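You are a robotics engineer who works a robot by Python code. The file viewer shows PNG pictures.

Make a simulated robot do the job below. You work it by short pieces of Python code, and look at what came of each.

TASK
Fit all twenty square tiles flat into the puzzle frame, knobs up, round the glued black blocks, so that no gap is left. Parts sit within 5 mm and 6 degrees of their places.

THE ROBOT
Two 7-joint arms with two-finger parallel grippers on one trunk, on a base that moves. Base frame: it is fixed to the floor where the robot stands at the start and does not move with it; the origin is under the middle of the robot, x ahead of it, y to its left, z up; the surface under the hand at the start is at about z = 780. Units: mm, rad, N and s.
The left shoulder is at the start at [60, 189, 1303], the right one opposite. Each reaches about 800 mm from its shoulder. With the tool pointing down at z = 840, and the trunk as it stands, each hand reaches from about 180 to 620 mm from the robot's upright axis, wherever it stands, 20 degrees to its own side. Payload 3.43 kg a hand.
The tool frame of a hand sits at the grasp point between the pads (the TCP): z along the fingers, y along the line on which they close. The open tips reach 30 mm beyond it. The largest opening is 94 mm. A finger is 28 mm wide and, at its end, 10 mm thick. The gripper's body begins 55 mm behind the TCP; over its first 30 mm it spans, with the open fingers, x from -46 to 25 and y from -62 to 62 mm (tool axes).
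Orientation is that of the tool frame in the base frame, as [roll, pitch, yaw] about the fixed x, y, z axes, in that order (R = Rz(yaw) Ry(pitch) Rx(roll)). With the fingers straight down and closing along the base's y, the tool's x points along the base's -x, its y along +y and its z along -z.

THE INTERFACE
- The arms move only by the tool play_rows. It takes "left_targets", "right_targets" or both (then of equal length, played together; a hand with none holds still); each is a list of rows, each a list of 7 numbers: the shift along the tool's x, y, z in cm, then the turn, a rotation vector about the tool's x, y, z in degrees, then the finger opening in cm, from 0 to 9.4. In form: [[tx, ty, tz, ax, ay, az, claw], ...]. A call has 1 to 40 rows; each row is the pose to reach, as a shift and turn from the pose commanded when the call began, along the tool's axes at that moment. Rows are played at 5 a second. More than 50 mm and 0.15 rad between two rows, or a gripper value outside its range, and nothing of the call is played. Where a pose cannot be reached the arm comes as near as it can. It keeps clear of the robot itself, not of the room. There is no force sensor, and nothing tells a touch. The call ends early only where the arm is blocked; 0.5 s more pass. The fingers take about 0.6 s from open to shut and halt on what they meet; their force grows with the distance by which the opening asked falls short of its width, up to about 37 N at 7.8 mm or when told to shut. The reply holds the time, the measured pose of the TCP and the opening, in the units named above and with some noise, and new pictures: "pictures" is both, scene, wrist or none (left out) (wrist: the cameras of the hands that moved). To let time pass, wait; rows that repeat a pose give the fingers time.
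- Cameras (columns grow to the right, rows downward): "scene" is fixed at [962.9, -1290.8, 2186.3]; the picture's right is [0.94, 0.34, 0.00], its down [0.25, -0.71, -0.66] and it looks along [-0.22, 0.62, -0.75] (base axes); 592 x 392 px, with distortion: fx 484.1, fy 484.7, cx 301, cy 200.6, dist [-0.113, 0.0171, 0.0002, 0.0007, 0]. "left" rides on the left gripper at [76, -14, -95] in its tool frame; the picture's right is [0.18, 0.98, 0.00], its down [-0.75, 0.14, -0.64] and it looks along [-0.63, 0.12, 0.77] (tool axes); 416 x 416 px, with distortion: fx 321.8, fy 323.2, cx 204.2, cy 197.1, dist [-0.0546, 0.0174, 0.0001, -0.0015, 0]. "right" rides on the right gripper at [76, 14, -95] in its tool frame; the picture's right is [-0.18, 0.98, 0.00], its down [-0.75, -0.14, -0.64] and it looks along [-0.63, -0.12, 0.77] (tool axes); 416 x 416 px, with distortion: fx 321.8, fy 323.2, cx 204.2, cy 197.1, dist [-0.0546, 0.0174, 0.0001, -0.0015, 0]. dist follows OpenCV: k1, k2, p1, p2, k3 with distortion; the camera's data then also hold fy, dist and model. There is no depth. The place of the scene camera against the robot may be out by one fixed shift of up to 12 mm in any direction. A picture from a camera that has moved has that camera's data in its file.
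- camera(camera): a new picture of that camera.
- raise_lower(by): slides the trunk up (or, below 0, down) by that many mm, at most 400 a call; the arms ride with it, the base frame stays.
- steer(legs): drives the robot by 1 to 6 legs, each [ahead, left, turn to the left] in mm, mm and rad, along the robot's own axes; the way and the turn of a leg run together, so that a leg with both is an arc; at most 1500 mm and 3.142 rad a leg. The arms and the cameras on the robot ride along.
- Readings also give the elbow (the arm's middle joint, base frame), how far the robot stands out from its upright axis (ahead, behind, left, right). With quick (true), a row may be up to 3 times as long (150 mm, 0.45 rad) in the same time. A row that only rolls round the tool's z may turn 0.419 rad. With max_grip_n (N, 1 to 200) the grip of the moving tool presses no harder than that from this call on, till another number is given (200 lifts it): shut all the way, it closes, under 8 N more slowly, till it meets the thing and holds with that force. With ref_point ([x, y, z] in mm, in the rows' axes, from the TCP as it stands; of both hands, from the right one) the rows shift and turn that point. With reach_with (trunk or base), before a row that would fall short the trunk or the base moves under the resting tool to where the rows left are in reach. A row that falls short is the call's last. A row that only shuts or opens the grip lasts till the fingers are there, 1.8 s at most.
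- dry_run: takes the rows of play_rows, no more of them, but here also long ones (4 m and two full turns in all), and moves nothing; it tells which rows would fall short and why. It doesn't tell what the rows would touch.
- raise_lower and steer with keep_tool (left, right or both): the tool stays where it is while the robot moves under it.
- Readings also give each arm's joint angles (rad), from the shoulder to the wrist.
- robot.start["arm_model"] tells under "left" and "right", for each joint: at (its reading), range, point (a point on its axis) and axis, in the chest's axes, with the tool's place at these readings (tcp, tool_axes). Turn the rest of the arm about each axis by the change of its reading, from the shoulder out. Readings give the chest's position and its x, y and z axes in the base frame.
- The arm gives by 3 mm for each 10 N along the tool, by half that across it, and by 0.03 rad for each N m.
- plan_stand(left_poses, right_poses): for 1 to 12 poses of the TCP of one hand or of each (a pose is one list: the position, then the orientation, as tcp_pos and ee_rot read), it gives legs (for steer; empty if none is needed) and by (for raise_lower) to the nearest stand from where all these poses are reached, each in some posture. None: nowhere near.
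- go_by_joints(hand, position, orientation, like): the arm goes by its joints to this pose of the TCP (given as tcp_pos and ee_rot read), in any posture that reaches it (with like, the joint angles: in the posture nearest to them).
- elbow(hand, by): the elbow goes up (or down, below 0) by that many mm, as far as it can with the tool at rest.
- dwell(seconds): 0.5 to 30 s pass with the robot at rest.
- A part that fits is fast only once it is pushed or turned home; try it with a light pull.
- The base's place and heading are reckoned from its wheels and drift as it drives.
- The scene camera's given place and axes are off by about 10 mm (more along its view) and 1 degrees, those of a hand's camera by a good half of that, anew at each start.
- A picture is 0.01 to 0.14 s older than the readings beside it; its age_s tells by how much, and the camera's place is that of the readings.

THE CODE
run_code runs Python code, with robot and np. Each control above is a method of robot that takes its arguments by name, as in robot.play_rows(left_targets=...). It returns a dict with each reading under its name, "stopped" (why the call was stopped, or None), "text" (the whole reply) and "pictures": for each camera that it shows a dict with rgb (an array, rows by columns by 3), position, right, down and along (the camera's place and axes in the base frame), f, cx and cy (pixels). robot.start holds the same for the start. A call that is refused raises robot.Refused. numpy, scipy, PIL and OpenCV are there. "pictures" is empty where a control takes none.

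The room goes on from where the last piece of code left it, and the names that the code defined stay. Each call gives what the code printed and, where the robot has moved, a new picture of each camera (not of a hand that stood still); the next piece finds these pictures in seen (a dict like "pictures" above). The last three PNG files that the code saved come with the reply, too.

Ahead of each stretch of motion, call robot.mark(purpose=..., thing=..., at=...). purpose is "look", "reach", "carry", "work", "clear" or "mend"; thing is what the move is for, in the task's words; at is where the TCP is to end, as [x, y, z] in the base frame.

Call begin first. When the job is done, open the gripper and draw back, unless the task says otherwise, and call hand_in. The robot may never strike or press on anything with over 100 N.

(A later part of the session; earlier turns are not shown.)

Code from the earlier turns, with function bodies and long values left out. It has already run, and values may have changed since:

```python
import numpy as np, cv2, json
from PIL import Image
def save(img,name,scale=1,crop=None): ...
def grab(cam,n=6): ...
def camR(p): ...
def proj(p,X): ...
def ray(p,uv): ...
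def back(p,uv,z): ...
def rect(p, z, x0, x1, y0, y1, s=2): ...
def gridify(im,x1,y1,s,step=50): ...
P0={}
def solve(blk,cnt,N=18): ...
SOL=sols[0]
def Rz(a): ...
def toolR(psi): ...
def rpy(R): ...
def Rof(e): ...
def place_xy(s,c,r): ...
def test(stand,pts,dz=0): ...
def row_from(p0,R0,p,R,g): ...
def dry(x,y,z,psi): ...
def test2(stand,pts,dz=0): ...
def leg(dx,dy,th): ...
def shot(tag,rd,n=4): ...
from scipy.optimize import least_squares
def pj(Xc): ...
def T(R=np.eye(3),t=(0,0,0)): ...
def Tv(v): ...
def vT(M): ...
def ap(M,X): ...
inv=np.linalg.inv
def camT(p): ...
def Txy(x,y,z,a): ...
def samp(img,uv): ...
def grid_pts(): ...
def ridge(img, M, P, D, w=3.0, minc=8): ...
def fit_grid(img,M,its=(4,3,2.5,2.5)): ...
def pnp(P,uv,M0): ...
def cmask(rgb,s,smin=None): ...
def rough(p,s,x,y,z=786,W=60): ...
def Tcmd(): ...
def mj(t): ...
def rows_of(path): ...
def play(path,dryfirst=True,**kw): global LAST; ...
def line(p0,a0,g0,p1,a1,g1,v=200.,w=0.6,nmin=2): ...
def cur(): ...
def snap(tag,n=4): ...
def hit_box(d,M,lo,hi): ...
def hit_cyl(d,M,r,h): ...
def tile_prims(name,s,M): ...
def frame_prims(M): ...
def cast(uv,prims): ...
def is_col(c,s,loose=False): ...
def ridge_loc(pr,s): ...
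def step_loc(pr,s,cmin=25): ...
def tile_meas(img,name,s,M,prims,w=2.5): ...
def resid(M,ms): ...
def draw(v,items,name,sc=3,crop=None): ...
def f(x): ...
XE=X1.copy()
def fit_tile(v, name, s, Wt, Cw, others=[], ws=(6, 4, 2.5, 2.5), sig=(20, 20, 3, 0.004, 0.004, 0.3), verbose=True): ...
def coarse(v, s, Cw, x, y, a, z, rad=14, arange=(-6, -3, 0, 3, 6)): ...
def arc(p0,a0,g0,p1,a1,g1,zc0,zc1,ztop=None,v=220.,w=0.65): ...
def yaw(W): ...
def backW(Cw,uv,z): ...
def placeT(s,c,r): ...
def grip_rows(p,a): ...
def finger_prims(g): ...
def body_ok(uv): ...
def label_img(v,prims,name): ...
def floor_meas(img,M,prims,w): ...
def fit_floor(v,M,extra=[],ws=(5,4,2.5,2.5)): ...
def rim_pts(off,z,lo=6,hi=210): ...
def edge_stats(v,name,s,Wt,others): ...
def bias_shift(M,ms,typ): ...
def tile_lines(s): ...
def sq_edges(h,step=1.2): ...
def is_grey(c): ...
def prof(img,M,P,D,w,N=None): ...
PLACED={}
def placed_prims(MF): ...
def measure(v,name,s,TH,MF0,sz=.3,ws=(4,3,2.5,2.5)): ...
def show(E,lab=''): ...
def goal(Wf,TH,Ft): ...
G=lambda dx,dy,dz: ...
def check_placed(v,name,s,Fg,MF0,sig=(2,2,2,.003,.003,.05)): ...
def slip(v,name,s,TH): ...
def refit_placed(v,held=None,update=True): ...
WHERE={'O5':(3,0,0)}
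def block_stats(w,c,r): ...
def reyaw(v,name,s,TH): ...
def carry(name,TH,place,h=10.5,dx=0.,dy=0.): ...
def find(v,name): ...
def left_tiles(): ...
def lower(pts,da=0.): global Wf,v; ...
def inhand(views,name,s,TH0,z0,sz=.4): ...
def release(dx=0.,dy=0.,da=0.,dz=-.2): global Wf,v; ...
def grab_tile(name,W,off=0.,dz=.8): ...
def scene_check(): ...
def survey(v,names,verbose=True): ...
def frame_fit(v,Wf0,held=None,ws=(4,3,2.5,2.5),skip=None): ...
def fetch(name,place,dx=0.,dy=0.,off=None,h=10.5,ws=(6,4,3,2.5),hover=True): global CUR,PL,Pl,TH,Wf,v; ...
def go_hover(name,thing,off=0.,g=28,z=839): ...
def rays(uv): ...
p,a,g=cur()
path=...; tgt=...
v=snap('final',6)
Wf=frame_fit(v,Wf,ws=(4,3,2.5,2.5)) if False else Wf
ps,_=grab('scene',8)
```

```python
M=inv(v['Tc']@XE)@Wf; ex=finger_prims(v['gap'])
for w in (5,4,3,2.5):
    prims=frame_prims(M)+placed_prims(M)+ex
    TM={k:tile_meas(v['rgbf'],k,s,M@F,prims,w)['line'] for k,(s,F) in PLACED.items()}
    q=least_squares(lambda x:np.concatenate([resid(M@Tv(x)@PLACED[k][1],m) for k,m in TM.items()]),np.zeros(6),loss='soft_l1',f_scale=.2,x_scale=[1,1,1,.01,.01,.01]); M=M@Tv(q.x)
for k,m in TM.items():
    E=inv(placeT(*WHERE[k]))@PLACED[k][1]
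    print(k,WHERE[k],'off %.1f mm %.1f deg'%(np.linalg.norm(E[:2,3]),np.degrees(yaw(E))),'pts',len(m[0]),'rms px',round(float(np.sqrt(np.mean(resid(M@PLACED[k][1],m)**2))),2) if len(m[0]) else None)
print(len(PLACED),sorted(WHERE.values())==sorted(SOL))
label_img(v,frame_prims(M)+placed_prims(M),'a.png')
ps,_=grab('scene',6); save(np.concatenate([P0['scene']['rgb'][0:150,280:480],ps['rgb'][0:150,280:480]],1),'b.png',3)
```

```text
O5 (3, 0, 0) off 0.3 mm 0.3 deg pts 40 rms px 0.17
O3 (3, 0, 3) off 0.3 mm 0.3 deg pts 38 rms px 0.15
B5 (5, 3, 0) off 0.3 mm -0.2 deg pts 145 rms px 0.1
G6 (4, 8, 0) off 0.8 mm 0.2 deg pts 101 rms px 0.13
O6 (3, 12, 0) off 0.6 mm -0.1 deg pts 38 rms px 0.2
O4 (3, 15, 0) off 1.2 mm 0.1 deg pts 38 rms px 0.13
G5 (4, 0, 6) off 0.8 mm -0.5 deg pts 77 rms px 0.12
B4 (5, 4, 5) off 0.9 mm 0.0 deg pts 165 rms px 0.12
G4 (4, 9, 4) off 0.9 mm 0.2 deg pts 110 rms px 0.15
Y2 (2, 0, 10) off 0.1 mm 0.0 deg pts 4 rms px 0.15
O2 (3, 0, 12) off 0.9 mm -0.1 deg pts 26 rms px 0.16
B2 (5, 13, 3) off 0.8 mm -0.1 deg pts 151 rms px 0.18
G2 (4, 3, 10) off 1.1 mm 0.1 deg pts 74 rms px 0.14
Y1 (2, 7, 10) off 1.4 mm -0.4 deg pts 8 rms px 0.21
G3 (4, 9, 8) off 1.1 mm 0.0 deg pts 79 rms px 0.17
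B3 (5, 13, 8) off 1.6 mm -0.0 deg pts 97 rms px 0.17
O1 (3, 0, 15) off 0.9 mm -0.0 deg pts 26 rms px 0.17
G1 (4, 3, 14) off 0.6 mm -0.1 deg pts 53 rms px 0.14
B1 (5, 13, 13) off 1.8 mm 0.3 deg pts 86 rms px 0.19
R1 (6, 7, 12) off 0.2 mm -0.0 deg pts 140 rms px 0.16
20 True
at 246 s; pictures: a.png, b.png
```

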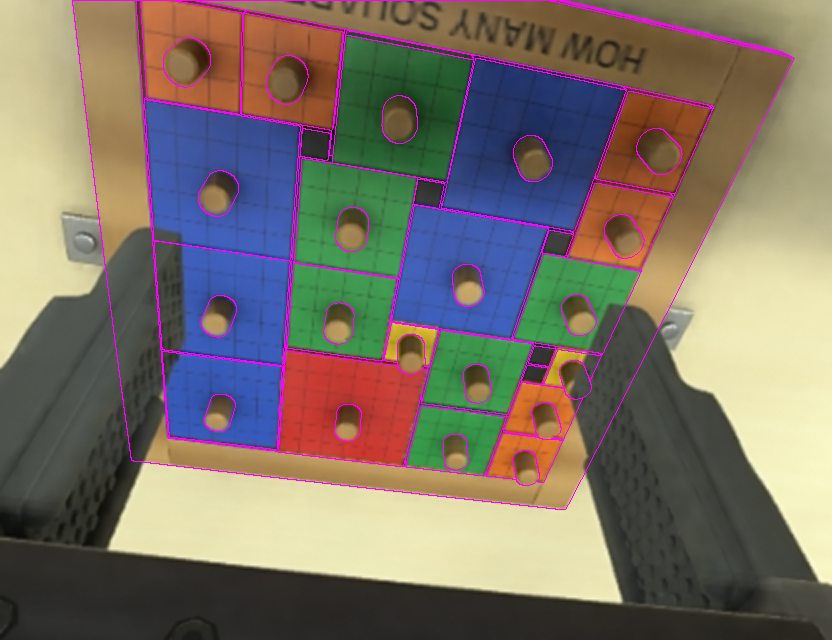

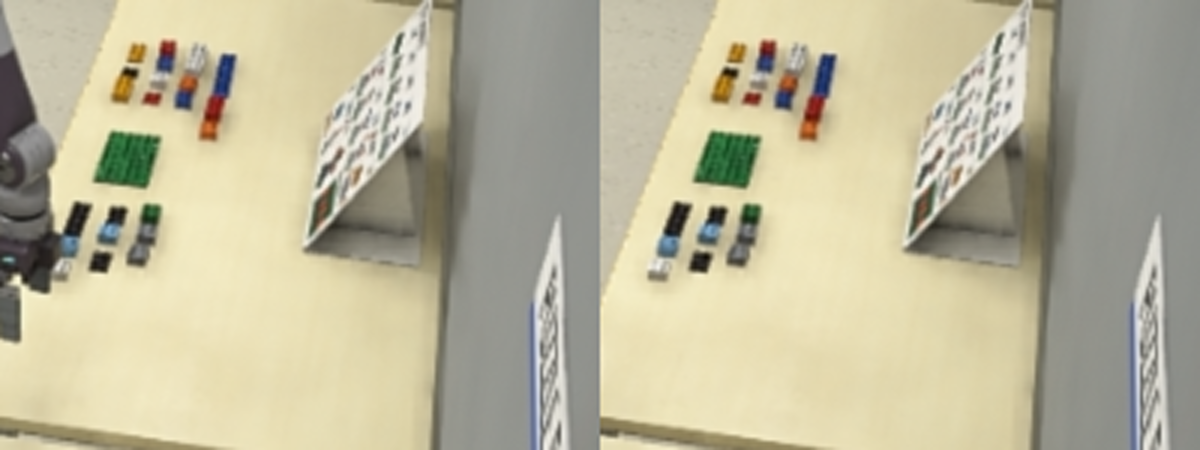

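Request:
hand_in()

```text
Handed in.
```

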